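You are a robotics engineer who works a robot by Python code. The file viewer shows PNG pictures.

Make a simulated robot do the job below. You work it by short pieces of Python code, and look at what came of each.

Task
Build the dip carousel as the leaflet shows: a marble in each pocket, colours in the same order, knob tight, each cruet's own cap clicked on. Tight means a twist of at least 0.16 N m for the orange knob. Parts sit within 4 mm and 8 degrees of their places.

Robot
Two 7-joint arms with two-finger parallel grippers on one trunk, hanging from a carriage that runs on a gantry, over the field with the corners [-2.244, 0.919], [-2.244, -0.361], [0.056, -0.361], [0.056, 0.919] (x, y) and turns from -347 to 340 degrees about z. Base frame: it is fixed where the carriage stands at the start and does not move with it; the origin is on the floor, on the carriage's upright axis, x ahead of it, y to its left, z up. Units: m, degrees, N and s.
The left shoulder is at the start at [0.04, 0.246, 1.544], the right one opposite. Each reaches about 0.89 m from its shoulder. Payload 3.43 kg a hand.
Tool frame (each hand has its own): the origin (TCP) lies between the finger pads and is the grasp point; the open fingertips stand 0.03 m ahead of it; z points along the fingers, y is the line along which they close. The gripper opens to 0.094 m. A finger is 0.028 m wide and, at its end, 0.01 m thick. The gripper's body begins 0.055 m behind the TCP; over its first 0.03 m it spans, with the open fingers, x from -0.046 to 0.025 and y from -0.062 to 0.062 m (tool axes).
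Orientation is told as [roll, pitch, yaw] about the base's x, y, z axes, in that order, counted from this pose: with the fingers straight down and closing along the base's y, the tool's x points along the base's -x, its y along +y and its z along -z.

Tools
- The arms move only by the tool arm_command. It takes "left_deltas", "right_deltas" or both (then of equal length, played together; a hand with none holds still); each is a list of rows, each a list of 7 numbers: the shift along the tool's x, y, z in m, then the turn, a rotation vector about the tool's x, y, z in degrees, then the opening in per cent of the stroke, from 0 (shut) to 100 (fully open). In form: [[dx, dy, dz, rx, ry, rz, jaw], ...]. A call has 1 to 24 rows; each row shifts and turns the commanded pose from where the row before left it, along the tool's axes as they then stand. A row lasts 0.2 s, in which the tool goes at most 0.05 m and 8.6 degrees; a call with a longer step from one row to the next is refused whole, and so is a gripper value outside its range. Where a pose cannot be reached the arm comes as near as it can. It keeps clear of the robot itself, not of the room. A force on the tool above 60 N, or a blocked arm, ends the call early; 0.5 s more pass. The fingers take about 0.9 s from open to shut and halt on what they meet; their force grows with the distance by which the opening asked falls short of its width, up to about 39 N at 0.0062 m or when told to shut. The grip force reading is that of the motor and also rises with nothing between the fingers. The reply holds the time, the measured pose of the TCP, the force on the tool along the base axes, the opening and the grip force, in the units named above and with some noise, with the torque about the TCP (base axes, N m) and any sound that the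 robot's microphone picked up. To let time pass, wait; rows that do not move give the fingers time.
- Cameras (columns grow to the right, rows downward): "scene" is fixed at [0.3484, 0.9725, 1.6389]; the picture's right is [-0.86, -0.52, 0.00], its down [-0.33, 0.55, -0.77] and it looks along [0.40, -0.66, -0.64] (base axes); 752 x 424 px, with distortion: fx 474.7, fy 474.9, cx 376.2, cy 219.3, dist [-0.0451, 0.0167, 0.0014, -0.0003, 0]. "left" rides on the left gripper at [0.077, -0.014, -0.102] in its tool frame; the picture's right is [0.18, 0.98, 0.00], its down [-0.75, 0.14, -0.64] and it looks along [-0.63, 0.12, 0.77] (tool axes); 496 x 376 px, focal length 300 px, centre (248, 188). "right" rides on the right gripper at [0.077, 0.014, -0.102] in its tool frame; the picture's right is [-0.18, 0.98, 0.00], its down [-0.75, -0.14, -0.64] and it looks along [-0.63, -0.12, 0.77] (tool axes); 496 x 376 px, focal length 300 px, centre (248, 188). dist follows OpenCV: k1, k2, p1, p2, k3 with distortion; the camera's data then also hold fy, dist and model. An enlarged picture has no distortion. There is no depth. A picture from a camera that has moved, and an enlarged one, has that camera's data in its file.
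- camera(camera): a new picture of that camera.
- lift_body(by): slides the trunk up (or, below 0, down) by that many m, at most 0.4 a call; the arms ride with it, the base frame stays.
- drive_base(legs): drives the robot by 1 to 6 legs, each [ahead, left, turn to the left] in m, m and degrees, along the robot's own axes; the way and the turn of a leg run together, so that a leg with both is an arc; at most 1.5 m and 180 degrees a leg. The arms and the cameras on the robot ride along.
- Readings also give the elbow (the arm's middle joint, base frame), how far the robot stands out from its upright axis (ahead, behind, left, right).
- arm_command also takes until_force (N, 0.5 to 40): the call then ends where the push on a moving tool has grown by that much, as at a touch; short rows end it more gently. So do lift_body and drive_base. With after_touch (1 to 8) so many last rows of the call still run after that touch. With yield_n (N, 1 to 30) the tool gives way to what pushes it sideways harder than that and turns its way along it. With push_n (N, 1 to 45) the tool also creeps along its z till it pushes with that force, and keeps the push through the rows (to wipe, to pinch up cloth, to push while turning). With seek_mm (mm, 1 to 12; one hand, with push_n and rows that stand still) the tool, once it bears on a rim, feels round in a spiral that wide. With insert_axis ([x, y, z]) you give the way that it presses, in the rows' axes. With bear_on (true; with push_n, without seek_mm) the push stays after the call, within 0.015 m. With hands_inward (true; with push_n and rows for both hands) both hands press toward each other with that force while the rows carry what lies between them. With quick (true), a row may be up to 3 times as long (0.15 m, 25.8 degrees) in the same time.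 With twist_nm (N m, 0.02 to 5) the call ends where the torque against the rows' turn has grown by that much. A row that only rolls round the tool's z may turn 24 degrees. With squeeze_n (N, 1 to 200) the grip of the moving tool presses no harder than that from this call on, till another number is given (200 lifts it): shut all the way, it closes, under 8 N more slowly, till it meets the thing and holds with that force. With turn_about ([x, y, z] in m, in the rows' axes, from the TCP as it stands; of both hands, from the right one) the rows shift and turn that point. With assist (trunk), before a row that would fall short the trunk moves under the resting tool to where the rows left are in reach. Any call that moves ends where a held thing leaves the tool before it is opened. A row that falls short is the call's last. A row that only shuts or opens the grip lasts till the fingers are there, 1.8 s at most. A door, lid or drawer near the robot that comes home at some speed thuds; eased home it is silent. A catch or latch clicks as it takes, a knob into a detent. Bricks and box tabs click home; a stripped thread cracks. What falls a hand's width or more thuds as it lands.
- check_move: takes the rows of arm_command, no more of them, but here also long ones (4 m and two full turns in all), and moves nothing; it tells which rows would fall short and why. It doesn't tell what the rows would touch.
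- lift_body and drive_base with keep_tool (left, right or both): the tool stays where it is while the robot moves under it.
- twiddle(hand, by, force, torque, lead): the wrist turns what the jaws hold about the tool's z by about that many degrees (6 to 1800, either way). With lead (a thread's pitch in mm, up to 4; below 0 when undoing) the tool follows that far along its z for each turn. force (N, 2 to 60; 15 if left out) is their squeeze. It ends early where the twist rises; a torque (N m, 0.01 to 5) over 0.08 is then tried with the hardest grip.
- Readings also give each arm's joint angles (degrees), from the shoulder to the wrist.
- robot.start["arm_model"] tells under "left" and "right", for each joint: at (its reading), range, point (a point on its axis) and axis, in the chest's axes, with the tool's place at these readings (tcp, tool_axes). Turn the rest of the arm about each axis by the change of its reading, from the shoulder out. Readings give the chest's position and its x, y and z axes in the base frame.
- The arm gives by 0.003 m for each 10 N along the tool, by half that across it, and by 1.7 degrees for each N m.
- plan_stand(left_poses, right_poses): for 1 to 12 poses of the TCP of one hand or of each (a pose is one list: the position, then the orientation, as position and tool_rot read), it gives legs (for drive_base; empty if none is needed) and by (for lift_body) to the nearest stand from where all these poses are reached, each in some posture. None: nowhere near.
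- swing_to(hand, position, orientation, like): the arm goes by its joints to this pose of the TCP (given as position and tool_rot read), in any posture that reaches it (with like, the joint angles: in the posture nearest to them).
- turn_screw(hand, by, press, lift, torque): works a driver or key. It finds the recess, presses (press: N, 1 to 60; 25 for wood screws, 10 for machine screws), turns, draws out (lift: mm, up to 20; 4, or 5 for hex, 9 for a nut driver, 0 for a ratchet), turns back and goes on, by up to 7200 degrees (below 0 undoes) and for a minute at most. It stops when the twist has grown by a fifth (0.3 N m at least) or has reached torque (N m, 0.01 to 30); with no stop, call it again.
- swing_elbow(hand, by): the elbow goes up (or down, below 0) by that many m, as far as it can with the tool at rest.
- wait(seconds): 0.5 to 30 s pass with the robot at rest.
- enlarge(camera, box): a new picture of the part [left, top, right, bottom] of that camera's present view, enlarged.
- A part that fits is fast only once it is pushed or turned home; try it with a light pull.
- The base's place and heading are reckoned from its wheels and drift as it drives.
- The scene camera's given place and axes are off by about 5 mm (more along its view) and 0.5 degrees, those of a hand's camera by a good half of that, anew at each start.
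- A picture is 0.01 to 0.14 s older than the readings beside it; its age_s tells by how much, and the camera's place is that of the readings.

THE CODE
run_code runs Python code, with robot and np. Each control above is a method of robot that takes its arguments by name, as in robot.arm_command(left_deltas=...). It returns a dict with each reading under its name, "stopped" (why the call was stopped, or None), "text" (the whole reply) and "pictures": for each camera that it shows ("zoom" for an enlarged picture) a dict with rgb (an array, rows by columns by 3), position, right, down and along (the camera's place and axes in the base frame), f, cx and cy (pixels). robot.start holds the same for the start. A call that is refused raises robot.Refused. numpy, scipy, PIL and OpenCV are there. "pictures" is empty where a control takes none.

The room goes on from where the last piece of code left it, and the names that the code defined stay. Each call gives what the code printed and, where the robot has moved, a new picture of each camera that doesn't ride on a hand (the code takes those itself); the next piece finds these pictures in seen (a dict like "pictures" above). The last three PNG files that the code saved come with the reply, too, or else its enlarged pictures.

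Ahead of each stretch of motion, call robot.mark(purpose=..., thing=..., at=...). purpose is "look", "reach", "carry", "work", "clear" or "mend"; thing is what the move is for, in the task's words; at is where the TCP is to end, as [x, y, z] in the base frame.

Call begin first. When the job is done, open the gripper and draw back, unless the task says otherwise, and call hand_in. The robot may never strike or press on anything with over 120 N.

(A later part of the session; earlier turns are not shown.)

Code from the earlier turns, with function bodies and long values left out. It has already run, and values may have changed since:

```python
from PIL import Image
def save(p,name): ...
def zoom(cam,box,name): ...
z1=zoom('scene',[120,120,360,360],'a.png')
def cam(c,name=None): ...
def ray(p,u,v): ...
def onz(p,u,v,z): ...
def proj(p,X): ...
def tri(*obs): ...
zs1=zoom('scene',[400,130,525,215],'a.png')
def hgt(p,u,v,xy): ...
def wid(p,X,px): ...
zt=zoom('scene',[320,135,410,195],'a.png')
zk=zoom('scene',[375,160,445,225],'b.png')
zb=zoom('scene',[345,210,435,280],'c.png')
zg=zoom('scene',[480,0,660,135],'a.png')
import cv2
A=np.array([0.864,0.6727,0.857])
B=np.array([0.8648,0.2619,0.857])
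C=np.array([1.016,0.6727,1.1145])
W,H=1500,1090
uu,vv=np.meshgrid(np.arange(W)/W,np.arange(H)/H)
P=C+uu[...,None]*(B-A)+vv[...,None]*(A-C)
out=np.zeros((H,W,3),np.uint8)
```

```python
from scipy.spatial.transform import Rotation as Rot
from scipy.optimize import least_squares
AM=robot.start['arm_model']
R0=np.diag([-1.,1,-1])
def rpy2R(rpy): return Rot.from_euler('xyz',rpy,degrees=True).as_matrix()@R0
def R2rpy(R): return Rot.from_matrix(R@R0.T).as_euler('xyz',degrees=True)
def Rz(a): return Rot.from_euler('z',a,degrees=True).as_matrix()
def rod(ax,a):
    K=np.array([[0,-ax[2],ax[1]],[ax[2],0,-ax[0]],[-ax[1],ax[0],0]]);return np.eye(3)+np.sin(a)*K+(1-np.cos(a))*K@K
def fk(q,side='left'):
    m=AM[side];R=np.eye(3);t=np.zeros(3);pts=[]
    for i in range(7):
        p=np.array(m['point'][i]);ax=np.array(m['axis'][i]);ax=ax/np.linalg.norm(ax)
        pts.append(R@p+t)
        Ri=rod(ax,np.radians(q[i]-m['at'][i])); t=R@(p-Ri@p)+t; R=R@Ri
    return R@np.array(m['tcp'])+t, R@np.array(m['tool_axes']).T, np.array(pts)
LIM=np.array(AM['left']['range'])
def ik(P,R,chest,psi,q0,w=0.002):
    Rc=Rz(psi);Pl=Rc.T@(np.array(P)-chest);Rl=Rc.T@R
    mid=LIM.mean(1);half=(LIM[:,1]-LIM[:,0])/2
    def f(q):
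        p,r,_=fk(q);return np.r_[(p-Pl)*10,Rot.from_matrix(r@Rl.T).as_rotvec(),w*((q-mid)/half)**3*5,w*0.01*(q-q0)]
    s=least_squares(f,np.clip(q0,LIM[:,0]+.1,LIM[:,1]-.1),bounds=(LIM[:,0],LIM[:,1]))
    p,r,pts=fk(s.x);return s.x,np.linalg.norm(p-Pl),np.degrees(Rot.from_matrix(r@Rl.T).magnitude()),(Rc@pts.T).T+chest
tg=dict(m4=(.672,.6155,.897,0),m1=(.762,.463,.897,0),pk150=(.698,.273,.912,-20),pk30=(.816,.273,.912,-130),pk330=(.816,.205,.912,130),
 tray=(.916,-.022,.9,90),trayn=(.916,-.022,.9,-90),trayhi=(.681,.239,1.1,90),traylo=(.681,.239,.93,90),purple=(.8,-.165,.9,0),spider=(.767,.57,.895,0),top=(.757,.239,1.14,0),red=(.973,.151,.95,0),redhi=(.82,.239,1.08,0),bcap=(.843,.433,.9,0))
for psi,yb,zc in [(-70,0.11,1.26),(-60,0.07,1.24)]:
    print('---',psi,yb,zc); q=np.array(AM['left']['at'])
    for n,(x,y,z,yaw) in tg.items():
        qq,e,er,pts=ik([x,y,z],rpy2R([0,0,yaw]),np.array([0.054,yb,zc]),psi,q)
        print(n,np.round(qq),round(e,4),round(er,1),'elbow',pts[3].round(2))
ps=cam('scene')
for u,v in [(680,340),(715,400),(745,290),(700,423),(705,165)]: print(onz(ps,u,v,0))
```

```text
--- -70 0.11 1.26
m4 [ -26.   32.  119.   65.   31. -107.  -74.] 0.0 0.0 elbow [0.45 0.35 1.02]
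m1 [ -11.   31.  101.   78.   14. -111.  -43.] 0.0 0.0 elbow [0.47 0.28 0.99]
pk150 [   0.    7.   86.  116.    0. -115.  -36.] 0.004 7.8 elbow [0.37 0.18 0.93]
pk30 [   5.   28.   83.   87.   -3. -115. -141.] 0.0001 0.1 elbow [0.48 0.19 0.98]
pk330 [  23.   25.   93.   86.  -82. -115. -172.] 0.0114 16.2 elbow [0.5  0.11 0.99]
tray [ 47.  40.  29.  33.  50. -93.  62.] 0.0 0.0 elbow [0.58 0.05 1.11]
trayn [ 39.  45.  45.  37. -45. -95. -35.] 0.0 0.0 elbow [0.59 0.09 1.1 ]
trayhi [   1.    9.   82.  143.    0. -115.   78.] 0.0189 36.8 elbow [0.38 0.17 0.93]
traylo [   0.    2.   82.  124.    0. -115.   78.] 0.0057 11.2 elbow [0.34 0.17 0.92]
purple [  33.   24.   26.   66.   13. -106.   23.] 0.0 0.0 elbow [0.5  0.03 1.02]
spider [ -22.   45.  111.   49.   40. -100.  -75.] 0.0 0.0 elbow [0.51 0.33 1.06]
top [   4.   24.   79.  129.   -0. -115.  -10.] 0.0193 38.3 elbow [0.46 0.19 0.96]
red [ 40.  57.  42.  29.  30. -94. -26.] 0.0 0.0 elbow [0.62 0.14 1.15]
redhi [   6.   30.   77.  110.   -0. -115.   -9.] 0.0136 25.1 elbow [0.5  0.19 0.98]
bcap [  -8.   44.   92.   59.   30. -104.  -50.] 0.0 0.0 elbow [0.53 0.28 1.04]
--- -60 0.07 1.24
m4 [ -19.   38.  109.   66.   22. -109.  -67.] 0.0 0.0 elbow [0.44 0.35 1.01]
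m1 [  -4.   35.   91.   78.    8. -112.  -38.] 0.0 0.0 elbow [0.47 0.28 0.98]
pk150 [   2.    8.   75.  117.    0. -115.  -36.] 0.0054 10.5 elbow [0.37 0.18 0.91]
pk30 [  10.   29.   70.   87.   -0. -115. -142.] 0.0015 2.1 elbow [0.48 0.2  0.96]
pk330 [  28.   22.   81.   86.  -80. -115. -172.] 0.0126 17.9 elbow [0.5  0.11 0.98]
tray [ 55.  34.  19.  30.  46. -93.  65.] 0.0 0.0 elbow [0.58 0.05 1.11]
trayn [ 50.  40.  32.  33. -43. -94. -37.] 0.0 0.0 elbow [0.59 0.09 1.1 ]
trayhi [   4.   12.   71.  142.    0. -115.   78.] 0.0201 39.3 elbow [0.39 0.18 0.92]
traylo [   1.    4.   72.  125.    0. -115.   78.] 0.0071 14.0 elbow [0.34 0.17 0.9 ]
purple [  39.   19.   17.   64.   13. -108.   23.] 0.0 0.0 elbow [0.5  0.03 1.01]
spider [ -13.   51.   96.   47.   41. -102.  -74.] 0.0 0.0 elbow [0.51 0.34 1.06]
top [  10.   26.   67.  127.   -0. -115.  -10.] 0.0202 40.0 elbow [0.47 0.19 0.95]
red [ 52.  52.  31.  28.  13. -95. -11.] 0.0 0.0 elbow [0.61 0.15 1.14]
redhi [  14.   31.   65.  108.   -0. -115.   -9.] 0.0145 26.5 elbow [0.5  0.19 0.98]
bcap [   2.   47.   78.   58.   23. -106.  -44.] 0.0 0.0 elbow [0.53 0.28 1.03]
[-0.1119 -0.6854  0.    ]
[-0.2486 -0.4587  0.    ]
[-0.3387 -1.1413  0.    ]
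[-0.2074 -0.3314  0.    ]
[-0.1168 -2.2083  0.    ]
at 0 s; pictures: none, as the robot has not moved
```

```python
import time
seeds=[np.array(s,float) for s in ([12,19,47,79,15,-102,-65],[30,70,20,80,60,-80,0],[60,70,-30,90,70,-40,0],[0,80,30,90,70,-60,0],[40,30,-30,90,60,-80,0])]
def best(P,R,chest,psi):
    b=None
    for s in seeds:
        r=ik(P,R,chest,psi,s)
        m=np.min(np.minimum(r[0]-LIM[:,0],LIM[:,1]-r[0])[:6])
        sc=(r[1]*1000+r[2])*10-m
        if b is None or sc<b[0]: b=(sc,m)+r
    return b
t0=time.time()
for zc in (1.28,1.36,1.44,1.52):
    print('---',zc)
    for n in ('m4','pk150','pk30','tray','trayhi','purple','spider','top','redhi','bcap'):
        x,y,z,yaw=tg[n]
        sc,m,qq,e,er,pts=best([x,y,z],rpy2R([0,0,yaw]),np.array([0.054,0.11,zc]),-60)
        print(n,np.round(qq),'marg',round(m),round(e,4),round(er,1),'elbow',pts[3].round(2))
print(time.time()-t0)
```

```text
--- 1.28
m4 [ -14.   32.  104.   72.   22. -107.  -63.] marg 8 0.0 0.0 elbow [0.43 0.36 1.02]
pk150 [   2.    7.   70.  112.    0. -115.  -30.] marg 0 0.0024 4.6 elbow [0.36 0.21 0.95]
pk30 [ -2. 106. -47.  80. -43.  23.  13.] marg 41 0.0 0.0 elbow [0.59 0.34 1.35]
tray [ 55.  33.  22.  26.  19. -86.  92.] marg 24 0.0 0.0 elbow [0.58 0.08 1.14]
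trayhi [   3.    8.   66.  140.    0. -115.   84.] marg 0 0.0171 33.6 elbow [0.37 0.21 0.95]
purple [ 51.  17.   9.  41.  48. -95.  -6.] marg 20 0.0 0.0 elbow [0.51 0.02 1.1 ]
spider [  -8.   44.   91.   55.   37. -101.  -68.] marg 14 0.0 0.0 elbow [0.49 0.35 1.06]
top [  10.   21.   63.  127.   -0. -115.   -5.] marg 0 0.0178 35.2 elbow [0.45 0.21 0.98]
redhi [  15.   28.   61.  106.   -0. -115.   -4.] marg 0 0.0121 21.7 elbow [0.49 0.21 1.01]
bcap [   5.   42.   73.   59.   28. -103.  -45.] marg 12 0.0 0.0 elbow [0.52 0.3  1.05]
--- 1.36
m4 [-10.  34. 104.  58.  39. -93. -80.] marg 22 0.0 0.0 elbow [0.45 0.35 1.1 ]
pk150 [  -1.    7.   65.  101.   14. -107.  -39.] marg 8 0.0 0.0 elbow [0.35 0.23 1.03]
pk30 [ 10.  91. -53.  69. -49.  16.   4.] marg 35 0.0 0.0 elbow [0.59 0.35 1.35]
tray [ 55.  35.  22.  10.   0. -69. 109.] marg 8 0.0041 4.0 elbow [0.58 0.09 1.23]
trayhi [   2.    4.   66.  132.    0. -115.   84.] marg 0 0.0109 21.7 elbow [0.34 0.2  1.02]
purple [ 49.  16.  18.  32.  24. -82.  13.] marg 30 0.0 0.0 elbow [0.51 0.02 1.17]
spider [ -1.  46.  97.  39.  39. -84. -74.] marg 31 0.0 0.0 elbow [0.51 0.34 1.15]
top [   8.   17.   64.  120.   -0. -115.   -5.] marg 0 0.0124 24.1 elbow [0.43 0.21 1.05]
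redhi [  13.   26.   61.   96.   -0. -115.   -4.] marg 0 0.0063 10.3 elbow [0.48 0.21 1.08]
bcap [ 15.  45.  75.  40.  44. -84. -64.] marg 31 0.0 0.0 elbow [0.54 0.27 1.15]
--- 1.44
m4 [ -8.  35. 111.  44.  22. -79. -68.] marg 36 0.0 0.0 elbow [0.45 0.35 1.18]
pk150 [  0.   6.  62.  89.  32. -95. -55.] marg 20 0.0 0.0 elbow [0.35 0.22 1.11]
pk30 [ 23.  79. -70.  55. -46.  15.  -0.] marg 38 0.0 0.0 elbow [0.59 0.32 1.36]
tray [ 47.  32.  26.  10.  -0. -53. 109.] marg 8 0.0156 12.6 elbow [0.57 0.1  1.27]
trayhi [   1.    3.   66.  121.    0. -115.   84.] marg 0 0.0049 9.6 elbow [0.34 0.2  1.1 ]
purple [ 52.  20.  15.  10.  -0. -61.  35.] marg 8 0.0047 4.2 elbow [0.53 0.03 1.27]
spider [-10.  52. 103.  13.  -0. -66. -38.] marg 11 0.0001 0.1 elbow [0.52 0.38 1.26]
top [   7.   15.   64.  111.   -0. -115.   -5.] marg 0 0.0067 12.5 elbow [0.41 0.21 1.12]
redhi [  12.   26.   60.   84.    4. -113.   -7.] marg 2 0.0 0.0 elbow [0.48 0.22 1.16]
bcap [  8.  47.  80.  24.   1. -72. -24.] marg 22 0.0 0.0 elbow [0.54 0.3  1.23]
--- 1.52
m4 [-18.  44. 114.  10.  -0. -54. -47.] marg 8 0.0035 2.9 elbow [0.47 0.4  1.31]
pk150 [ -5.  12.  69.  71. -43. -77.  13.] marg 35 0.0 0.0 elbow [0.37 0.26 1.19]
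pk30 [  7.  38.  54.  32. -35. -63. -99.] marg 30 0.0 0.0 elbow [0.51 0.27 1.27]
tray [ 40.  29.  30.  10.  -0. -36. 109.] marg 8 0.0394 22.1 elbow [0.54 0.11 1.32]
trayhi [  -4.    6.   58.  109.   18. -113.   75.] marg 2 0.0 0.0 elbow [0.34 0.24 1.19]
purple [ 45.  18.  17.  10.  -0. -43.  35.] marg 8 0.0225 15.0 elbow [0.51 0.04 1.32]
spider [-12.  57. -76.  10.  -0.  36. 142.] marg 8 0.0159 11.4 elbow [0.5  0.36 1.31]
top [   6.   16.   62.   98.    5. -115.   -8.] marg 0 0.0 0.0 elbow [0.42 0.22 1.21]
redhi [  11.   24.   57.   75.   16. -102.  -16.] marg 13 0.0 0.0 elbow [0.46 0.22 1.23]
bcap [  8.  47.  80.  10.  -0. -48. -23.] marg 8 0.0134 9.9 elbow [0.54 0.3  1.31]
43.843897104263306
at 0 s; pictures: none, as the robot has not moved
```

```python
_m=AM['left'];_P=np.array(_m['point']);_A=np.array(_m['axis']);_A/=np.linalg.norm(_A,axis=1)[:,None];_at=np.array(_m['at']);_tcp=np.array(_m['tcp']);_TR=np.array(_m['tool_axes']).T
def fkj(q):
    R=np.eye(3);t=np.zeros(3);pts=[];axs=[]
    for i in range(7):
        pts.append(R@_P[i]+t);axs.append(R@_A[i])
        Ri=rod(_A[i],np.radians(q[i]-_at[i])); t=R@(_P[i]-Ri@_P[i])+t; R=R@Ri
    p=R@_tcp+t;pts=np.array(pts);axs=np.array(axs)
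    return p,R@_TR,pts,np.vstack([np.cross(axs,p-pts).T,axs.T*0.2])
MID=LIM.mean(1);HALF=(LIM[:,1]-LIM[:,0])/2
def ik2(P,R,chest,psi,q,it=80,ns=1.0):
    Rc=Rz(psi);Pl=Rc.T@(np.array(P)-chest);Rl=Rc.T@R;q=np.array(q,float)
    for k in range(it):
        p,r,pts,J=fkj(q);e=np.r_[Pl-p,0.2*Rot.from_matrix(Rl@r.T).as_rotvec()]
        Ji=J.T@np.linalg.inv(J@J.T+1e-4*np.eye(6))
        g=-((q-MID)/HALF)**5*0.15*ns*(k<it-10)
        dq=np.degrees(Ji@e+(np.eye(7)-Ji@J)@g);s=np.abs(dq).max()
        if s>15:dq*=15/s
        q=np.clip(q+dq,LIM[:,0],LIM[:,1])
    p,r,pts,J=fkj(q)
    return q,np.linalg.norm(Pl-p),np.degrees(Rot.from_matrix(Rl@r.T).magnitude()),(Rc@pts.T).T+chest
for psi,yb,zc in [(-60,0.09,1.29),(-50,0.05,1.28)]:
    print('---',psi,yb,zc)
    for n,(x,y,z,yaw) in tg.items():
        qq,e,er,pts=ik2([x,y,z],rpy2R([0,0,yaw]),np.array([0.054,yb,zc]),psi,[0,100,-47,80,-43,23,100])
        print(n,np.round(qq),round(e,4),round(er,1),'elbow',pts[3].round(2))
```

```text
--- -60 0.09 1.29
m4 [  76.  125. -129.   61.  -46.   29.   96.] 0.0 0.0 elbow [0.45 0.47 1.31]
m1 [  42.  111. -107.   74.  -30.   29.  128.] 0.0 0.0 elbow [0.54 0.4  1.35]
pk150 [ 30. 115. -80. 106. -39.   9. 128.] 0.0 0.0 elbow [0.54 0.38 1.39]
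pk30 [ -5. 107. -50.  79. -37.  25.  15.] 0.0 0.0 elbow [0.59 0.32 1.36]
pk330 [ 64.  93. -89.  74. -67.   8. 172.] 0.0006 90.6 elbow [0.59 0.34 1.29]
tray [ 48.  34.  27.  32.  -2. -89. 110.] 0.0 0.0 elbow [0.57 0.09 1.13]
trayn [ 51.  39.  24.  25. -28. -85. -47.] 0.0 0.0 elbow [0.59 0.1  1.15]
trayhi [ 68. 121. -65. 117. -84.  10. 172.] 0.0332 67.9 elbow [0.49 0.45 1.36]
traylo [ 118.  122. -119.  107.  -84.  -17.  172.] 0.0298 55.8 elbow [0.48 0.44 1.2 ]
purple [ 57.  31.   4.  24. -72. -76. 103.] 0.0 0.0 elbow [0.57 0.04 1.16]
spider [  66.  107. -135.   50.  -29.   43.  116.] 0.0 0.0 elbow [0.53 0.41 1.3 ]
top [ 24. 129. -47. 100. -66.  32. 143.] 0.0 0.0 elbow [0.5  0.37 1.48]
red [ 57.  53.  28.  14.  -0. -84.   2.] 0.0 0.0 elbow [0.62 0.17 1.21]
redhi [ 11. 118. -43.  84. -63.  30. 138.] 0.0 0.0 elbow [0.55 0.34 1.43]
bcap [ 27.  98. -88.  52. -38.  39. 124.] 0.0 0.0 elbow [0.58 0.35 1.3 ]
--- -50 0.05 1.28
m4 [  43.  109. -119.   63.  -19.   40.  118.] 0.0 0.0 elbow [0.48 0.44 1.33]
m1 [ 25. 103. -80.  68. -41.  29. 120.] 0.0 0.0 elbow [0.52 0.41 1.33]
pk150 [ 19. 108. -60. 102. -48.   9. 123.] 0.0 0.0 elbow [0.51 0.4  1.36]
pk30 [-37. 107. -10.  73. -46.  26.   8.] 0.0 0.0 elbow [0.57 0.32 1.34]
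pk330 [  21.   23.   52.   80.  -11. -111.  134.] 0.0 0.0 elbow [0.47 0.18 1.01]
tray [ 66.  30.  13.  10.   0. -79. 107.] 0.0006 0.2 elbow [0.58 0.08 1.19]
trayn [ 66.  30.  13.  10.  -0. -79. -73.] 0.0006 0.2 elbow [0.58 0.08 1.19]
trayhi [ 52. 111. -48. 112. -84.  10. 172.] 0.0355 65.6 elbow [0.48 0.44 1.36]
traylo [  93.  105. -107.  105.  -76.   -4.  172.] 0.0003 57.8 elbow [0.49 0.44 1.27]
purple [ 58.  21.   8.  27. -60. -85.  88.] 0.0 0.0 elbow [0.55 0.04 1.14]
spider [ 22.  96. -95.  45. -27.  48. 119.] 0.0 0.0 elbow [0.53 0.4  1.28]
top [  6. 126. -29.  94. -66.  34. 141.] 0.0 0.0 elbow [0.49 0.35 1.47]
red [ 70.  47.  15.   3.  -0. -79.   3.] 0.0198 1.3 elbow [0.61 0.17 1.23]
redhi [-14. 118. -17.  78. -64.  34. 135.] 0.0 0.0 elbow [0.54 0.32 1.42]
bcap [  68.   77. -110.   23.  -66.   35.   94.] 0.0 0.0 elbow [0.57 0.32 1.23]
at 0 s; pictures: none, as the robot has not moved
```

```python
rs=[robot.camera(camera='left') for i in range(12)]
print(rs[0].keys()); print(rs[0]['text'])
print(np.array([np.r_[r['pictures']['left']['position'],r['pictures']['left']['along'],r['pictures']['left']['right']] for r in rs]))
```

```text
dict_keys(['stopped', 'text', 'taken', 'pictures'])
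taken
[[ 0.2667  0.6512  1.1954  0.6308  0.118  -0.7669 -0.1829  0.9831  0.0007]
 [ 0.2667  0.6512  1.1954  0.6308  0.118  -0.7669 -0.1829  0.9831  0.0007]
 [ 0.2667  0.6512  1.1954  0.6308  0.118  -0.7669 -0.1829  0.9831  0.0007]
 [ 0.2667  0.6512  1.1954  0.6308  0.118  -0.7669 -0.1829  0.9831  0.0007]
 [ 0.2667  0.6512  1.1954  0.6308  0.118  -0.7669 -0.1829  0.9831  0.0007]
 [ 0.2667  0.6512  1.1954  0.6308  0.118  -0.7669 -0.1829  0.9831  0.0007]
 [ 0.2667  0.6512  1.1954  0.6308  0.118  -0.7669 -0.1829  0.9831  0.0007]
 [ 0.2667  0.6512  1.1954  0.6308  0.118  -0.7669 -0.1829  0.9831  0.0007]
 [ 0.2667  0.6512  1.1954  0.6308  0.118  -0.7669 -0.1829  0.9831  0.0007]
 [ 0.2667  0.6512  1.1954  0.6308  0.118  -0.7669 -0.1829  0.9831  0.0007]
 [ 0.2667  0.6512  1.1954  0.6308  0.118  -0.7669 -0.1829  0.9831  0.0007]
 [ 0.2667  0.6512  1.1954  0.6308  0.118  -0.7669 -0.1829  0.9831  0.0007]]
at 0 s; pictures: none, as the robot has not moved
```

```python
S={}
def upd(r,show=True):
    S['r']=r;S['P']=np.array(r['left_position']);S['R']=rpy2R(r['left_tool_rot']);S['q']=np.array(r['left_joint angles'])
    S['chest']=np.array(r['chest position']);S['psi']=r['robot x, y, heading'][2]
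    if show: print('t',r['t'],'stop',r['stopped'],'P',S['P'],'rot',r['left_tool_rot'],'F',r['left_force'],'T',r['left_torque'],'w',r['left_gripper_width'],'gf',r['left_finger_force'],'q',S['q'],'elb',r['left_elbow'],'chest',S['chest'],{k:v for k,v in r.items() if 'sound' in k or 'heard' in k})
    return r
th=np.radians(-65);V=np.array([[np.sin(th),-(1-np.cos(th))],[1-np.cos(th),np.sin(th)]])/th
a=np.linalg.solve(V,[0.049,0.063]);print(a)
robot.mark(purpose='reach',thing='stand for the carousel parts',at=[0.80,0.03,1.096])
r=upd(robot.drive_base(legs=[[float(a[0]),float(a[1]),-65]]));print(r['text'])
h1=cam('left','a.png');print({k:v for k,v in h1.items() if k!='rgb'})
```

```text
[0.0079 0.0839]
t 3.3 stop None P [0.7955 0.043  1.096 ] rot [0.0, 0.0, -64.3] F [0.4, 0.8, 0.6] T [-0.01, 0.0, -0.01] w 0.094 gf 0.0 q [  12.5   19.    47.5   79.2   15.3 -102.1  -65.2] elb [0.4431, 0.1131, 1.2434] chest [0.0479 0.0626 1.5441] {}
t: 3.3
left_position: [0.7955, 0.043, 1.096]
left_tool_rot: [0.0, 0.0, -64.3]
left_force: [0.4, 0.8, 0.6]
left_torque: [-0.01, 0.0, -0.01]
left_gripper_width: 0.094
left_finger_force: 0.0
left_joint angles: [12.5, 19.0, 47.5, 79.2, 15.3, -102.1, -65.2]
left_elbow: [0.4431, 0.1131, 1.2434]
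right_position: [0.203, -0.4485, 1.1356]
right_tool_rot: [-0.1, 0.0, -64.2]
right_force: [-1.0, -0.1, 0.3]
right_torque: [-0.01, 0.04, -0.02]
right_gripper_width: 0.094
right_finger_force: 0.0
right_joint angles: [76.4, 15.7, -93.9, 71.8, -78.6, -10.0, 145.5]
right_elbow: [-0.0707, -0.3985, 1.4619]
trunk travel left (down, up): [-0.697, 0.084]
robot x, y, heading: [0.0486, 0.0615, -64.2]
stands out: [0.6, 0.094, 0.727, 0.38]
chest position: [0.0479, 0.0626, 1.5441]
chest axes: [[0.435, -0.9004, -0.0001], [0.9004, 0.435, 0.0001], [0.0, -0.0001, 1.0]]
{'position': array([0.7482, 0.107 , 1.1961]), 'right': array([0.8053, 0.5929, 0.0004]), 'down': array([ 0.4545, -0.6178,  0.6417]), 'along': array([ 0.3807, -0.5166, -0.767 ]), 'f': 300.3, 'cx': 248.0, 'cy': 188.0, 'age_s': 0.026}
at 3 s; pictures: scene, a.png
```

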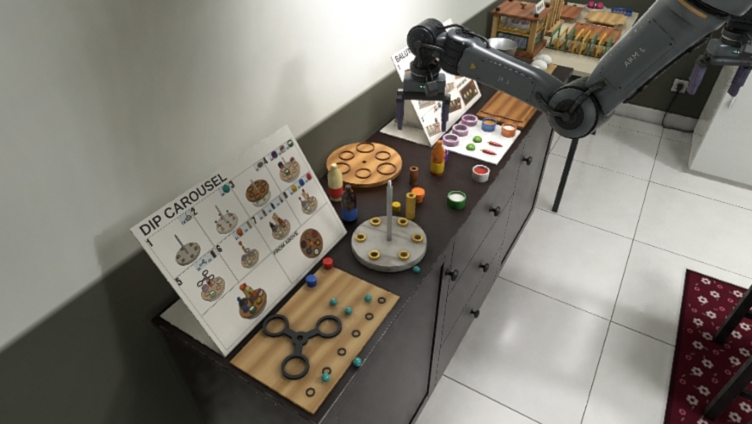

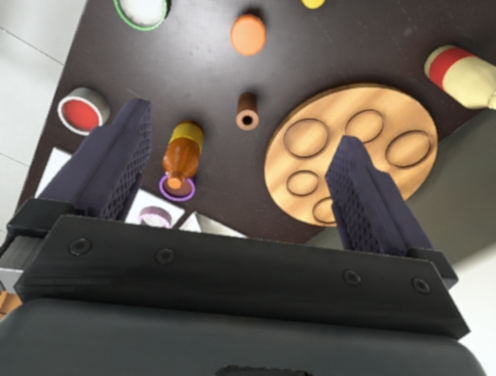

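```python
V={}
def mosaic(c,key,k=3,rows=None):
    p0=cam(c);H0,W0=p0['rgb'].shape[:2]
    f=p0['f']*k;cx=p0['cx']*k;cy=p0['cy']*k;H1=int((rows or H0)*k);W1=W0*k
    out=np.zeros((H1,W1,3),np.uint8);uu,vv=np.meshgrid(np.arange(W1),np.arange(H1));xn=(uu-cx)/f;yn=(vv-cy)/f
    tw,th=W0/k,H0/k
    ys=np.linspace(0,(rows or H0)-th,int(np.ceil(((rows or H0)-th)/(th*0.93)))+1);xs=np.linspace(0,W0-tw,k+1)
    for y0 in ys:
        for x0 in xs:
            p=robot.enlarge(camera=c,box=[int(x0),int(y0),int(x0+tw),int(y0+th)])['pictures']['zoom']
            u=(p['cx']+p['f']*xn).astype('float32');v=(p['cy']+p['f']*yn).astype('float32');h,w=p['rgb'].shape[:2]
            m=(u>0)&(u<w-1)&(v>0)&(v<h-1);im=cv2.remap(np.asarray(p['rgb']).astype('uint8'),u,v,cv2.INTER_LINEAR);out[m]=im[m]
    q=dict(p0);q.update(rgb=out,f=f,cx=cx,cy=cy,tP=S['P'].copy(),tR=S['R'].copy());V[key]=q;return q
t0=time.time();v=mosaic('left','h1',3,rows=260);save(v,'a.png');print(time.time()-t0)
zz=zoom('scene',[385,60,475,150],'b.png')
print(S['R'].T@(v['position']-S['P']),S['R'].T@v['along'],S['R'].T@v['right'])
for tip in ([0,0.047,0.03],[0,-0.047,0.03]): print(proj(zz,S['P']+S['R']@np.array(tip)),proj(v,S['P']+S['R']@np.array(tip)))
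```

```text
10.361190557479858
{'position': array([0.3484, 0.9725, 1.6389]), 'right': array([-0.8554, -0.518 ,  0.    ]), 'down': array([-0.3329,  0.5497, -0.7662]), 'along': array([ 0.3969, -0.6554, -0.6426]), 'f': 2188.6, 'cx': 125.9, 'cy': 740.3, 'age_s': 0.114} (421, 752, 3)
[ 0.0782 -0.0149 -0.1001] [-0.6306  0.119   0.767 ] [ 0.185   0.9828 -0.0004]
[224.6252 317.5542] [1010.5129  473.0648]
[403.0836 326.0247] [458.1163 383.4978]
at 3 s; pictures: a.png, b.png
```

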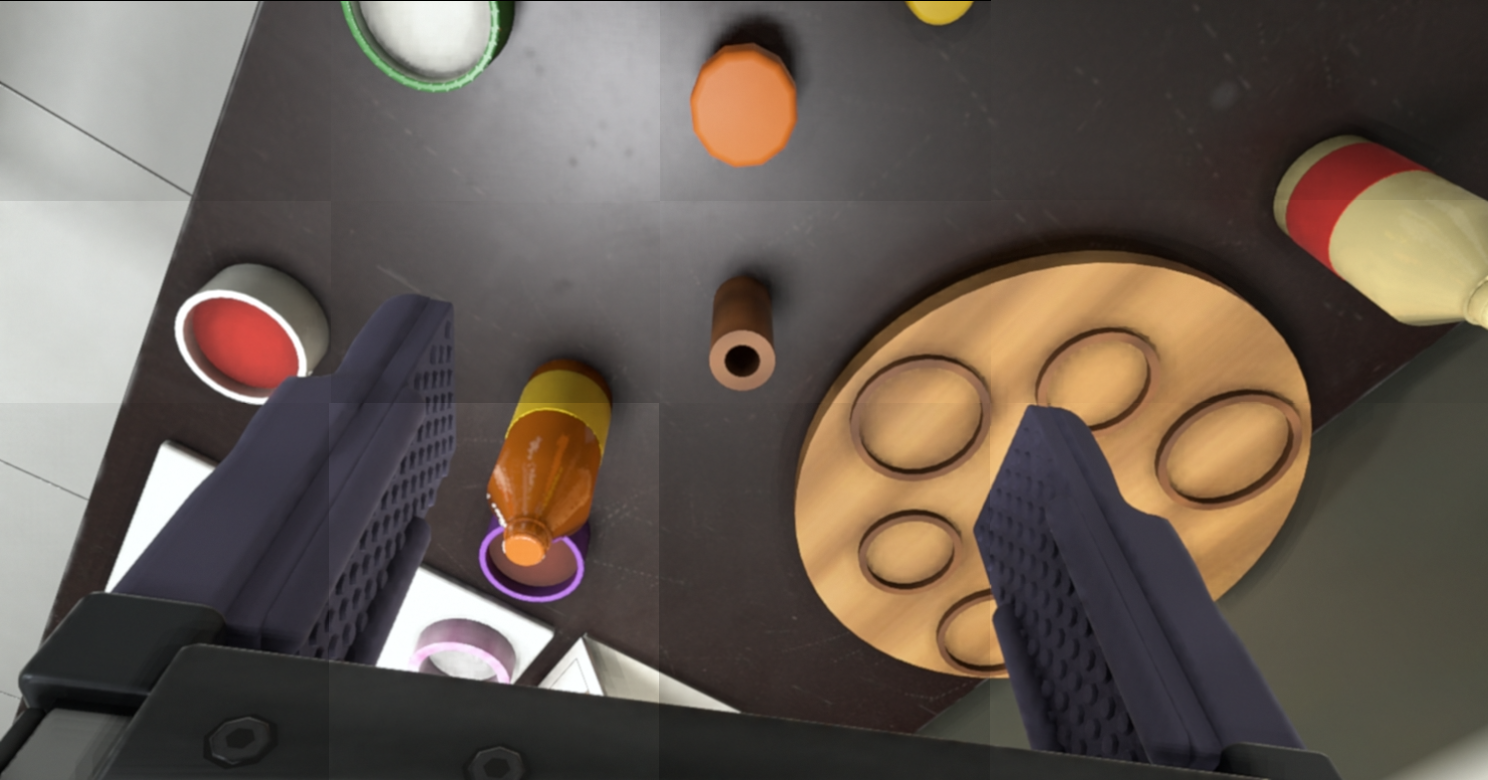

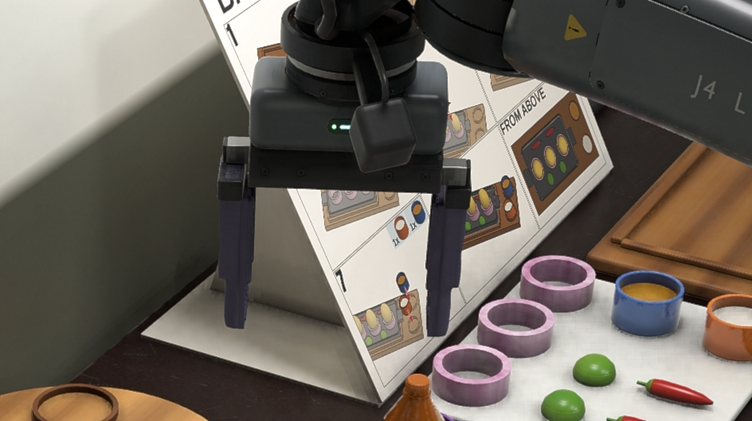

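```python
v=V['h1']
pairs=dict(knob=((744,104),(zk,427,202)),brown=((742,360),(zk,401,56)),white=((244,345),(zs1,465,199)),ycr=((525,549),(zs1,260,58)),
 r180=((920,415),(zt,526,231)),r120=((1098,378),(zt,362,263)),r240=((910,551),(zt,499,139)))
for n,(a,b) in pairs.items():
    X,e=tri((v,*a),b);print(n,X,e)
for n,(a,z) in dict(knob=((744,104),.885),brown=((742,360),.907),white=((244,345),.882),purple=((532,563),.882),ycr=((525,549),.962),r180=((920,415),.874),r120=((1098,378),.874),r60=((1228,449),.874),r240=((910,551),.874)).items(): print(n,onz(v,*a,z))
# gold sleeve against the post, scene camera
g=onz(zk,382,228,0.927);pb=onz(zb,370,178,0.873);print(g,pb,np.linalg.norm((g-pb)[:2]),onz(zk,378,366,.857))
```

```text
knob [0.7851 0.0476 0.8845] [0.0058, 0.0058]
brown [ 0.8309 -0.0151  0.9052] [0.0055, 0.0055]
white [ 0.6811 -0.1432  0.8731] [0.0072, 0.0072]
ycr [ 0.7975 -0.0957  0.9586] [0.0061, 0.0061]
r180 [0.9053 0.003  0.8926] [0.0035, 0.0035]
r120 [0.9499 0.054  0.8909] [0.0025, 0.0025]
r240 [ 0.9467 -0.0468  0.8958] [0.0031, 0.0031]
knob [0.7904 0.0498 0.885 ]
brown [ 0.8357 -0.0128  0.907 ]
white [ 0.6881 -0.1296  0.882 ]
purple [ 0.8262 -0.1611  0.882 ]
ycr [ 0.8016 -0.0888  0.962 ]
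r180 [ 0.919  -0.0032  0.874 ]
r120 [0.9643 0.0511 0.874 ]
r60 [1.0349 0.0618 0.874 ]
r240 [ 0.965  -0.0583  0.874 ]
[0.7624 0.1219 0.927 ] [0.756  0.2401 0.873 ] 0.11841692373355935 [0.7615 0.1199 0.857 ]
at 3 s; pictures: none, as the robot has not moved
```

```python
def corr(p,x):
    q=dict(p);Rm=Rot.from_rotvec(np.radians(x[3:6])).as_matrix()
    q['position']=np.array(p['position'])+x[:3]
    for k in('right','down','along'):q[k]=Rm@p[k]
    return q
pairs['bcorner']=((165,441),(zs1,541,169));pairs['lcorner']=((585,635),(zs1,222,80))
def res(x):
    r=[]
    for n,(a,b) in pairs.items():
        pb=corr(b[0],x);X,e=tri((v,*a),(pb,b[1],b[2]));r+=list((proj(v,X)-a)/2)+list((proj(pb,X)-b[1:])/2)
    X1=tri((v,*pairs['lcorner'][0]),(corr(zs1,x),222,80))[0];X2=tri((v,*pairs['white'][0]),(corr(zs1,x),465,199))[0]
    return np.r_[r,x[:3]/0.007,x[3:]/0.5]
s=least_squares(res,np.zeros(6));XS=s.x;print(XS,np.abs(s.fun).max())
for n,(a,b) in pairs.items(): print(n,tri((v,*a),(corr(b[0],XS),b[1],b[2])))
p=robot.enlarge(camera='scene',box=[345,165,415,205])['pictures']['zoom']
im=(np.clip((p['rgb']/255.)**0.55*1.3,0,1)*255).astype('uint8');Image.fromarray(im).save('a.png')
p=robot.enlarge(camera='left',box=[255,70,380,165])['pictures']['zoom']
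im=(np.clip((p['rgb']/255.)**0.6*1.1,0,1)*255).astype('uint8');Image.fromarray(im).save('b.png')
```

```text
[ 0.0024  0.002  -0.0018  0.3135 -0.14    0.282 ] 0.7194124000389479
knob (array([0.7918, 0.0476, 0.8734]), [0.0003, 0.0003])
brown (array([ 0.8406, -0.0199,  0.8899]), [0.0002, 0.0002])
white (array([ 0.6859, -0.1381,  0.8708]), [0.0, 0.0])
ycr (array([ 0.8054, -0.1008,  0.9472]), [0.0005, 0.0005])
r180 (array([ 0.9191, -0.003 ,  0.8744]), [0.0003, 0.0003])
r120 (array([0.9641, 0.0512, 0.8746]), [0.0002, 0.0002])
r240 (array([ 0.9656, -0.0588,  0.8731]), [0.0, 0.0])
bcorner (array([ 0.6677, -0.2222,  0.85  ]), [0.0, 0.0])
lcorner (array([ 0.8819, -0.2206,  0.8459]), [0.0004, 0.0004])
at 3 s; pictures: a.png, b.png
```

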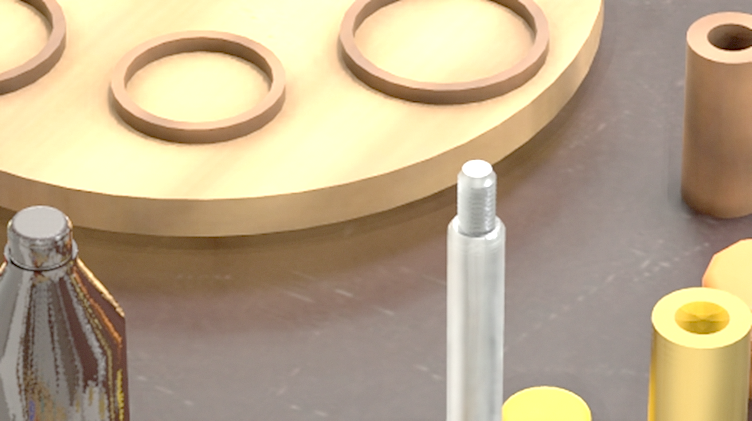

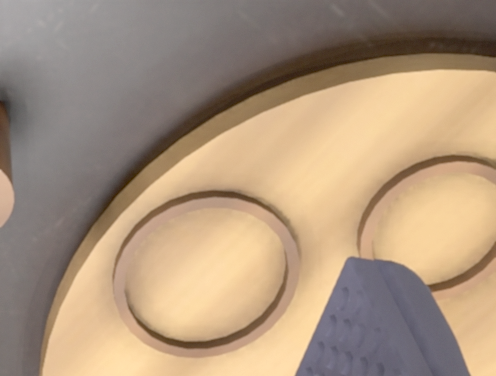

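```python
from scipy.spatial.transform import Slerp
C={'P':S['P'].copy(),'R':S['R'].copy(),'jaw':100.}
def Y(yaw,pitch=0,roll=0): return Rz(yaw)@Rot.from_euler('y',-pitch,degrees=True).as_matrix()@Rot.from_euler('x',roll,degrees=True).as_matrix()@R0
def J(w): return float(np.clip(w/0.094*100,0,100))
def path(wps,vmax=0.042,wmax=7.5,blend=0.03,endslow=True):
    """wps: list of (P,R or None,jaw or None); gives dense flowing poses"""
    Ps=[C['P']];Rs=[C['R']];Js=[C['jaw']]
    for w in wps:
        Ps.append(np.array(w[0],float));Rs.append(w[1] if len(w)>1 and w[1] is not None else Rs[-1]);Js.append(w[2] if len(w)>2 and w[2] is not None else Js[-1])
    n=len(Ps);L=[np.linalg.norm(Ps[i+1]-Ps[i]) for i in range(n-1)]
    sl=Slerp(np.arange(n),Rot.from_matrix(np.array(Rs)))
    us=np.linspace(0,n-1,200*(n-1)+1);PP=np.array([np.interp(us,np.arange(n),np.array(Ps)[:,k]) for k in range(3)]).T
    for i in range(1,n-1):
        b=min(blend,0.48*L[i-1],0.48*L[i])
        if b<1e-4: continue
        u0=i-b/L[i-1];u1=i+b/L[i];A_=Ps[i]+(Ps[i-1]-Ps[i])*b/L[i-1];B_=Ps[i]+(Ps[i+1]-Ps[i])*b/L[i]
        m=(us>u0)&(us<u1);t=np.where(us[m]<i,0.5*(us[m]-u0)/(i-u0),0.5+0.5*(us[m]-i)/(u1-i))[:,None]
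        PP[m]=(1-t)**2*A_+2*t*(1-t)*Ps[i]+t*t*B_
    RR=sl(us);da=np.degrees((RR[:-1].inv()*RR[1:]).magnitude());dp=np.linalg.norm(np.diff(PP,axis=0),axis=1)
    s=np.r_[0,np.cumsum(np.maximum(dp/vmax,da/wmax)+1e-9)];tot=s[-1]
    N=max(1,int(np.ceil(tot+(1.2 if endslow else 0.6)))) if tot>0.25 else 1
    wt=np.ones(N)
    if N>=3: wt[0]=0.5; 
    if N>=3 and endslow: wt[-1]=0.3
    if N>=5 and endslow: wt[-2]=0.75
    while tot/wt.sum()>1.1: wt=np.insert(wt,len(wt)//2,1.)
    uu=np.interp(np.cumsum(wt)/wt.sum()*tot,s,us)
    return [(np.array([np.interp(u,us,PP[:,k]) for k in range(3)]),sl(min(u,n-1)).as_matrix(),float(np.interp(u,np.arange(n),Js))) for u in uu]
def rows_of(poses):
    P,R=C['P'],C['R'];rows=[]
    for p,r,j in poses:
        rows.append([*map(float,R.T@(p-P)),*map(float,np.degrees(Rot.from_matrix(R.T@r).as_rotvec())),float(np.clip(j,0,100))]);P,R=p,r
    return rows
def sync():
    C['P']=S['P'].copy();C['R']=S['R'].copy()
def run(poses,**kw):
    for i in range(0,len(poses),24):
        ch=poses[i:i+24];r=upd(robot.arm_command(left_deltas=rows_of(ch),**kw))
        C['P'],C['R'],C['jaw']=ch[-1][0].copy(),ch[-1][1].copy(),ch[-1][2]
        print('   rows',len(ch),'err mm',((S['P']-C['P'])*1000).round(1),'deg',np.degrees(Rot.from_matrix(S['R']@C['R'].T).as_rotvec()).round(2))
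        extra=[l for l in r['text'].split('\n') if not l.startswith(('t:','left_','right_','trunk tr','robot x','stands','chest'))]
        if extra: print('   ',extra)
        if r['stopped']: sync();return r
    return r
def go(wps,vmax=0.042,wmax=7.5,blend=0.03,endslow=True,**kw): return run(path(wps,vmax,wmax,blend,endslow),**kw)
def chk(wps,**kw):
    ps=path(wps,**kw);st=int(np.ceil(len(ps)/24));ps=ps[::-1][::st][::-1];r=robot.check_move(left_deltas=rows_of(ps));print(r['text']);return r
def lift(by,keep=False,**kw):
    z0=S['chest'][2];P0=S['P'].copy()
    r=upd(robot.lift_body(by=by,**({'keep_tool':'left'} if keep else {}),**kw))
    if not keep: C['P']=C['P']+np.array([0,0,by if not r['stopped'] else S['P'][2]-P0[2]])
    print('   err mm',((S['P']-C['P'])*1000).round(1));return r
def grip(w,**kw):
    return run([(C['P'].copy(),C['R'].copy(),J(w))],**kw)
g=onz(corr(zk,XS),382,228,0.916);print(g,onz(corr(zb,XS),370,178,0.862))
C['R']=Y(-64.3)
wp=[([g[0],g[1],1.096],Y(-28),J(0.06))]
chk(wp)
robot.mark(purpose='reach',thing='brass sleeve (in the way of the tray)',at=[float(g[0]),float(g[1]),0.93])
go(wp);v=mosaic('left','h2',3,rows=260);save(v,'a.png')
```

```text
[0.774  0.1232 0.916 ] [0.7672 0.2424 0.862 ]
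every row is in reach
t 5.3 stop None P [0.7746 0.1241 1.0979] rot [0.1, -0.1, -27.7] F [-0.4, 0.1, 0.0] T [0.0, -0.03, 0.0] w 0.065 gf 0.1 q [   4.6   18.3   52.7   85.8   28.9 -104.9  -46.2] elb [0.4233, 0.1497, 1.2302] chest [0.048  0.0625 1.5441] {}
   rows 7 err mm [0.6 0.9 1.9] deg [ 0.04 -0.14  0.3 ]
    ["left joints allow a turn about the tool's z of: [200.0, 0.0]"]
at 5 s; pictures: scene, a.png
```

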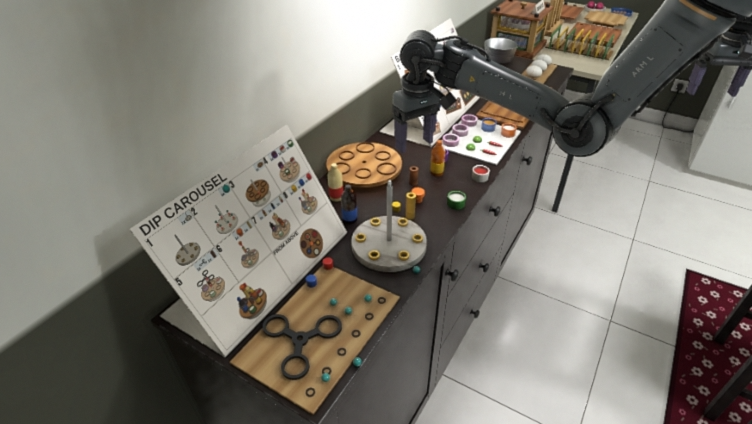

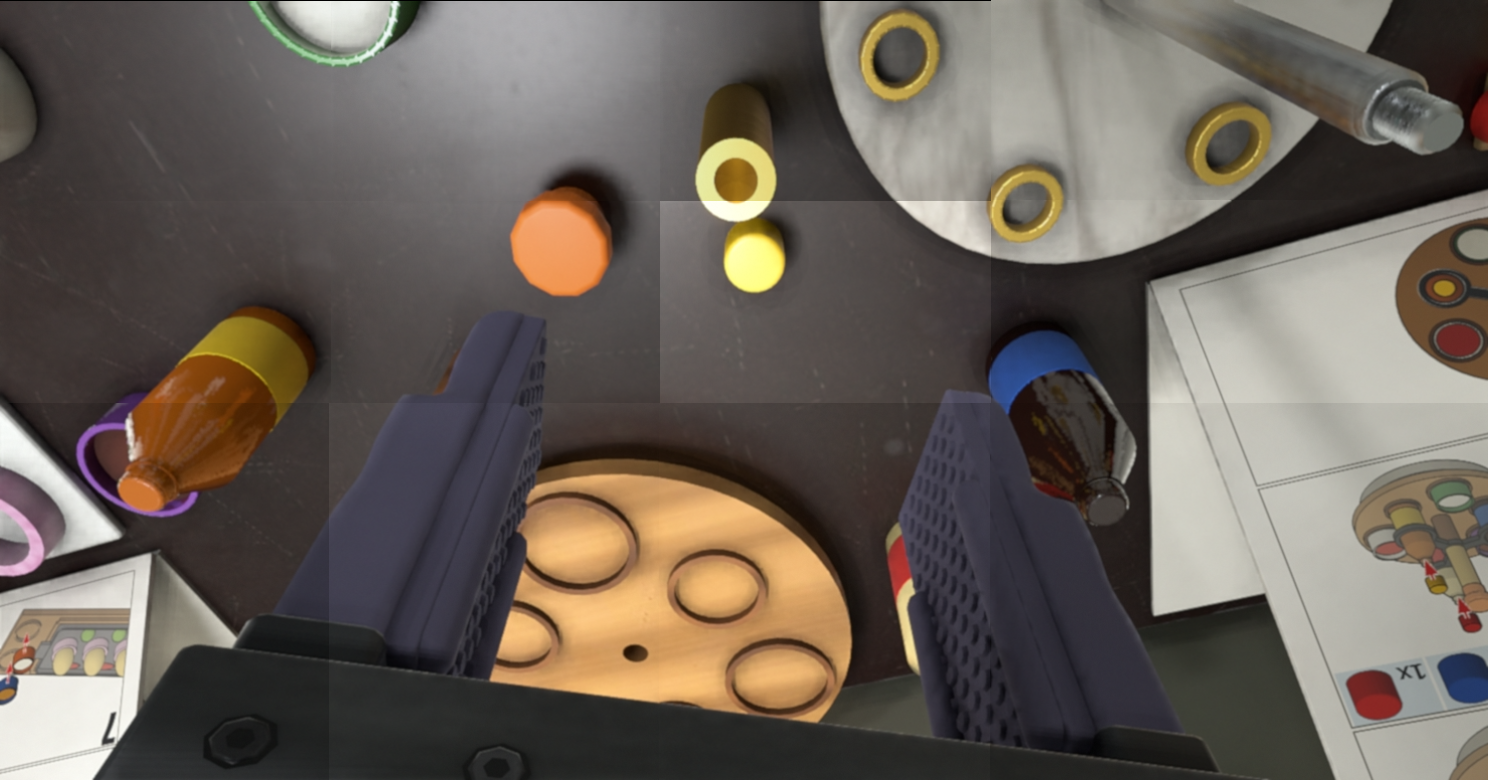

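```python
for k,v in V.items(): print(k,v['tR'].T@(v['position']-v['tP']),v['tR'].T@v['along'],v['tR'].T@v['right'])
OB={}
def ob(n,p,u,v): OB.setdefault(n,[]).append((V[p] if isinstance(p,str) else p,u,v))
for n,(a,b) in pairs.items(): ob(n,'h1',*a);ob(n,*b)
for n,a in dict(knob=(560.5,246),gold=(735.5,180),ycap=(754,261),ycr=(141,489),bcr=(1106,508),tip=(1441,127),p270=(899,56),p330=(1026,205),p30=(1230,145),hole=(636,653),r120=(718,587),r60=(782,678),lcorner=(156,552),l1corner=(1147,282),bc2=(122,537)).items(): ob(n,'h2',*a)
ob('r60','h1',1228,449);ob('bc2','h1',553,630)
for n,a in dict(gold=(zk,382,228),ycap=(zk,286,288),bcr=(zt,258,358),tip=(zk,244,137),p270=(zb,452.5,68),p330=(zb,289,67),p30=(zb,199,160),hole=(zt,370,188.5),l1corner=(zb,117,134)).items(): ob(n,*a)
XH=np.zeros(6)
def hc(p,x=None,d=None):
    """corrected camera: hand views by the mount fit, scene views by the scene fit"""
    if 'tP' not in p and np.linalg.norm(np.array(p['position'])-[0.3484,0.9725,1.6389])<1e-3: return corr(p,XS if x is None else x[:6])
    xh=XH if x is None else x[6:12];q=dict(p);B=np.array([p['right'],p['down'],p['along']]).T
    B2=B@Rot.from_rotvec(np.radians(xh[3:])).as_matrix();q['position']=p['position']+B@xh[:3]
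    if d is not None: q['position']=q['position']+d[:3];B2=Rot.from_rotvec(np.radians(d[3:])).as_matrix()@B2
    q['right'],q['down'],q['along']=B2.T;return q
TIPS=[('h1',[0,0.047,0.03],(1001,470)),('h1',[0,-0.047,0.03],(454,374))]
PT={}
def bundle(show=True,extra=None):
    global XS,XH
    names=[n for n in OB if len(OB[n])>1];vk=list(V);vid={id(V[k]):i for i,k in enumerate(vk)}
    X0=np.array([tri(*[(hc(p),u,v) for p,u,v in OB[n]])[0] for n in names])
    def f(x):
        D=x[12:12+6*len(vk)].reshape(-1,6);X=x[12+6*len(vk):].reshape(-1,3);r=[];cache={}
        for n,Xi in zip(names,X):
            for p,u,v in OB[n]:
                if id(p) not in cache: cache[id(p)]=hc(p,x,D[vid[id(p)]] if id(p) in vid else None)
                r+=list((proj(cache[id(p)],Xi)-[u,v])/1.5)
        for k,t,uv in TIPS: r+=list((proj(hc(V[k],x),V[k]['tP']+V[k]['tR']@np.array(t))-uv)/8)
        if extra: r+=list(extra(dict(zip(names,X))))
        return np.r_[r,x[:3]/0.007,x[3:6]/0.5,x[6:9]/0.003,x[9:12]/0.3,(D[:,:3]/0.0006).ravel(),(D[:,3:]/0.08).ravel()]
    s=least_squares(f,np.r_[XS,XH,np.zeros(6*len(vk)),X0.ravel()],x_scale=np.r_[[.001]*3,[.1]*3,[.001]*3,[.1]*3,([.001]*3+[.1]*3)*len(vk),[.001]*X0.size],max_nfev=15)
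    XS=s.x[:6];XH=s.x[6:12];X=s.x[12+6*len(vk):].reshape(-1,3);PT.update(zip(names,X));D=s.x[12:12+6*len(vk)].reshape(-1,6)
    print('XS',XS,'XH',XH,'rms',np.sqrt(np.mean(s.fun**2)).round(2))
    if show:
        for n,Xi in zip(names,X): print(n,Xi,[float(np.linalg.norm(proj(hc(p,None,D[vid[id(p)]] if id(p) in vid else None),Xi)-[u,v]).round(1)) for p,u,v in OB[n]])
        print(D.round(4))
bundle()
```

```text
h1 [ 0.0782 -0.0149 -0.1001] [-0.6306  0.119   0.767 ] [ 0.185   0.9828 -0.0004]
h2 [ 0.0786 -0.0146 -0.0985] [-0.6313  0.1171  0.7667] [ 0.1823  0.9832 -0.0002]
XS [ 0.0073  0.0011  0.0015  0.5152 -0.2532  0.039 ] XH [ 0.0011  0.0014 -0.0024  0.2628  0.0569 -0.0943] rms 0.44
knob [0.7923 0.0506 0.8767] [0.2, 0.3, 0.4]
brown [ 0.8409 -0.0166  0.8933] [0.3, 0.3]
white [ 0.6867 -0.1355  0.8724] [0.3, 0.4]
ycr [ 0.8058 -0.0986  0.9484] [1.1, 1.4, 1.6]
r180 [0.9186 0.0007 0.8785] [1.2, 1.2]
r120 [0.9633 0.0545 0.8786] [0.7, 2.1, 1.8]
r240 [ 0.9644 -0.0543  0.8777] [0.2, 0.2]
bcorner [ 0.6684 -0.22    0.851 ] [0.3, 0.5]
lcorner [ 0.8816 -0.215   0.8496] [1.0, 2.0, 0.6]
gold [0.7779 0.1211 0.9154] [0.4, 0.6]
ycap [0.8234 0.1139 0.8621] [0.0, 0.0]
bcr [0.9045 0.2123 0.9541] [0.4, 0.5]
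tip [0.7687 0.2463 1.0395] [0.1, 0.2]
p270 [0.7685 0.1784 0.8752] [0.1, 0.1]
p330 [0.8271 0.2122 0.8752] [0.6, 0.7]
p30 [0.8274 0.2799 0.8758] [0.4, 0.5]
hole [ 0.996  -0.001   0.8731] [1.8, 1.5]
r60 [1.0422 0.0639 0.8682] [0.2, 0.1]
l1corner [0.8818 0.2603 0.8501] [0.7, 0.7]
bc2 [ 0.8607 -0.2061  0.8666] [0.3, 0.4]
[[ 0.0003  0.0003 -0.      0.0389 -0.0563 -0.012 ]
 [-0.0004 -0.0003  0.     -0.0543  0.0536  0.0171]]
at 5 s; pictures: none, as the robot has not moved
```

```python
from scipy.ndimage import map_coordinates,gaussian_filter
def circ(c,r,a): return np.array(c)+r*np.stack([np.cos(a),np.sin(a),0*a],-1)
def edges(p,c,r,arc=(0,360),k=6,n=72,sig=1.0):
    a=np.radians(np.linspace(arc[0],arc[1],n,endpoint=False));q=hc(p)
    uv=proj(q,circ(c,r,a));t=proj(q,circ(c,r,a+.01))-uv;nn=np.stack([t[:,1],-t[:,0]],1);nn/=np.linalg.norm(nn,axis=1)[:,None]
    s=np.arange(-k-1,k+1.01,0.25);pts=uv[:,None]+nn[:,None]*s[None,:,None]
    if '_g' not in p: p['_g']=[gaussian_filter(np.sqrt(np.asarray(p['rgb'])[...,i].astype(float)+5),sig) for i in range(3)]
    pr=np.stack([map_coordinates(g,[pts[...,1],pts[...,0]],order=1,mode='nearest') for g in p['_g']],-1)
    g=np.linalg.norm(pr[:,8:]-pr[:,:-8],axis=-1);ss=s[4:-4];i=np.argmax(g*np.exp(-(ss/(1.5*k))**2),1)
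    e=uv+nn*ss[i][:,None];H_,W_=p['rgb'].shape[:2];ok=(e[:,0]>2)&(e[:,0]<W_-3)&(e[:,1]>2)&(e[:,1]<H_-3)&(g.max(1)>0.25)
    return e[ok]
def fitc(views,c,r,fz=False,fr=True,ks=(8,4,2.5),show=True):
    """views: list of (picture, arc)"""
    c=np.array(c,float)
    for k in ks:
        E=[(hc(p),edges(p,c,r,arc,k)) for p,arc in views]
        def f(x):
            cc=np.r_[x[:2],x[2] if fz else c[2]];rr=x[3] if fr else r;o=[]
            for q,e in E:
                d=q['along']+np.outer((e[:,0]-q['cx'])/q['f'],q['right'])+np.outer((e[:,1]-q['cy'])/q['f'],q['down'])
                X=q['position']+d*((cc[2]-q['position'][2])/d[:,2])[:,None];o+=list((np.linalg.norm(X[:,:2]-cc[:2],axis=1)-rr)*1000)
            return np.array(o)
        s=least_squares(f,np.r_[c,r],loss='cauchy',f_scale=0.2,x_scale=1e-3);c=np.r_[s.x[:2],s.x[2] if fz else c[2]];r=s.x[3] if fr else r
    if show: print('circle',c,'r',round(r,4),'med res mm',np.median(np.abs(s.fun)).round(2),'n',len(s.fun))
    return c,r
def overlay(p,cs,name,box=None,k=1,pts=()):
    im=np.ascontiguousarray(np.asarray(p['rgb']).astype('uint8'));q=hc(p);o=np.zeros(2)
    if box is not None: box=[int(max(b,0)) for b in box];im=im[box[1]:box[3],box[0]:box[2]];o=np.array(box[:2])
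    im=cv2.resize(im,None,fx=k,fy=k,interpolation=cv2.INTER_CUBIC)
    for c,r in cs:
        for uv in (proj(q,circ(c,r,np.linspace(0,2*np.pi,40,endpoint=False)))-o+.5)*k-.5: cv2.circle(im,(int(uv[0]*16),int(uv[1]*16)),16,(255,0,255),-1,cv2.LINE_AA,4)
    for X in pts:
        uv=(proj(q,X)-o+.5)*k-.5;cv2.drawMarker(im,(int(round(uv[0])),int(round(uv[1]))),(0,255,0),cv2.MARKER_CROSS,12,1)
    Image.fromarray(im).save(name)
A_=(0,360)
cg,rg=fitc([(V['h2'],A_),(zk,A_)],PT['gold'],0.012,fz=True)
cgi,rgi=fitc([(V['h2'],A_)],cg,0.0065,ks=(4,2))
ct,rt=fitc([(zt,A_)],[0.996,-0.001,0.872],0.110)
ct1,rt1=fitc([(V['h1'],(200,420))],[0.996,-0.001,0.872],0.110)
cb,rb=fitc([(zb,(215,395)),(V['h2'],(250,400))],[0.7687,0.2463,0.868],0.09,fz=True)
overlay(V['h2'],[(cg,rg),(cgi,rgi),(np.r_[cg[:2],0.847],rg),(cb,rb),(ct,rt),(np.r_[cb[:2],cg[2]],rt)],'a.png')
overlay(zk,[(cg,rg),(np.r_[cg[:2],0.847],rg),(cb,rb),(ct,rt)],'b.png',k=1.5)
overlay(V['h1'],[(ct1,rt1)],'c.png',box=[650,200,1488,760])
print(np.linalg.norm((cg-cb)[:2]),np.linalg.norm((cg-PT['tip'])[:2]),rt+rg)
```

```text
circle [0.7776 0.1214 0.9156] r 0.012 med res mm 0.2 n 144
circle [0.7786 0.1216 0.9156] r 0.0065 med res mm 0.03 n 72
circle [ 0.9963 -0.0018  0.872 ] r 0.1097 med res mm 0.11 n 67
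circle [ 0.9978 -0.0034  0.872 ] r 0.1112 med res mm 0.03 n 57
circle [0.7689 0.2472 0.8667] r 0.0908 med res mm 0.11 n 137
0.12611569699184239 0.1252658000968657 0.12171903156728928
at 5 s; pictures: a.png, b.png, c.png
```

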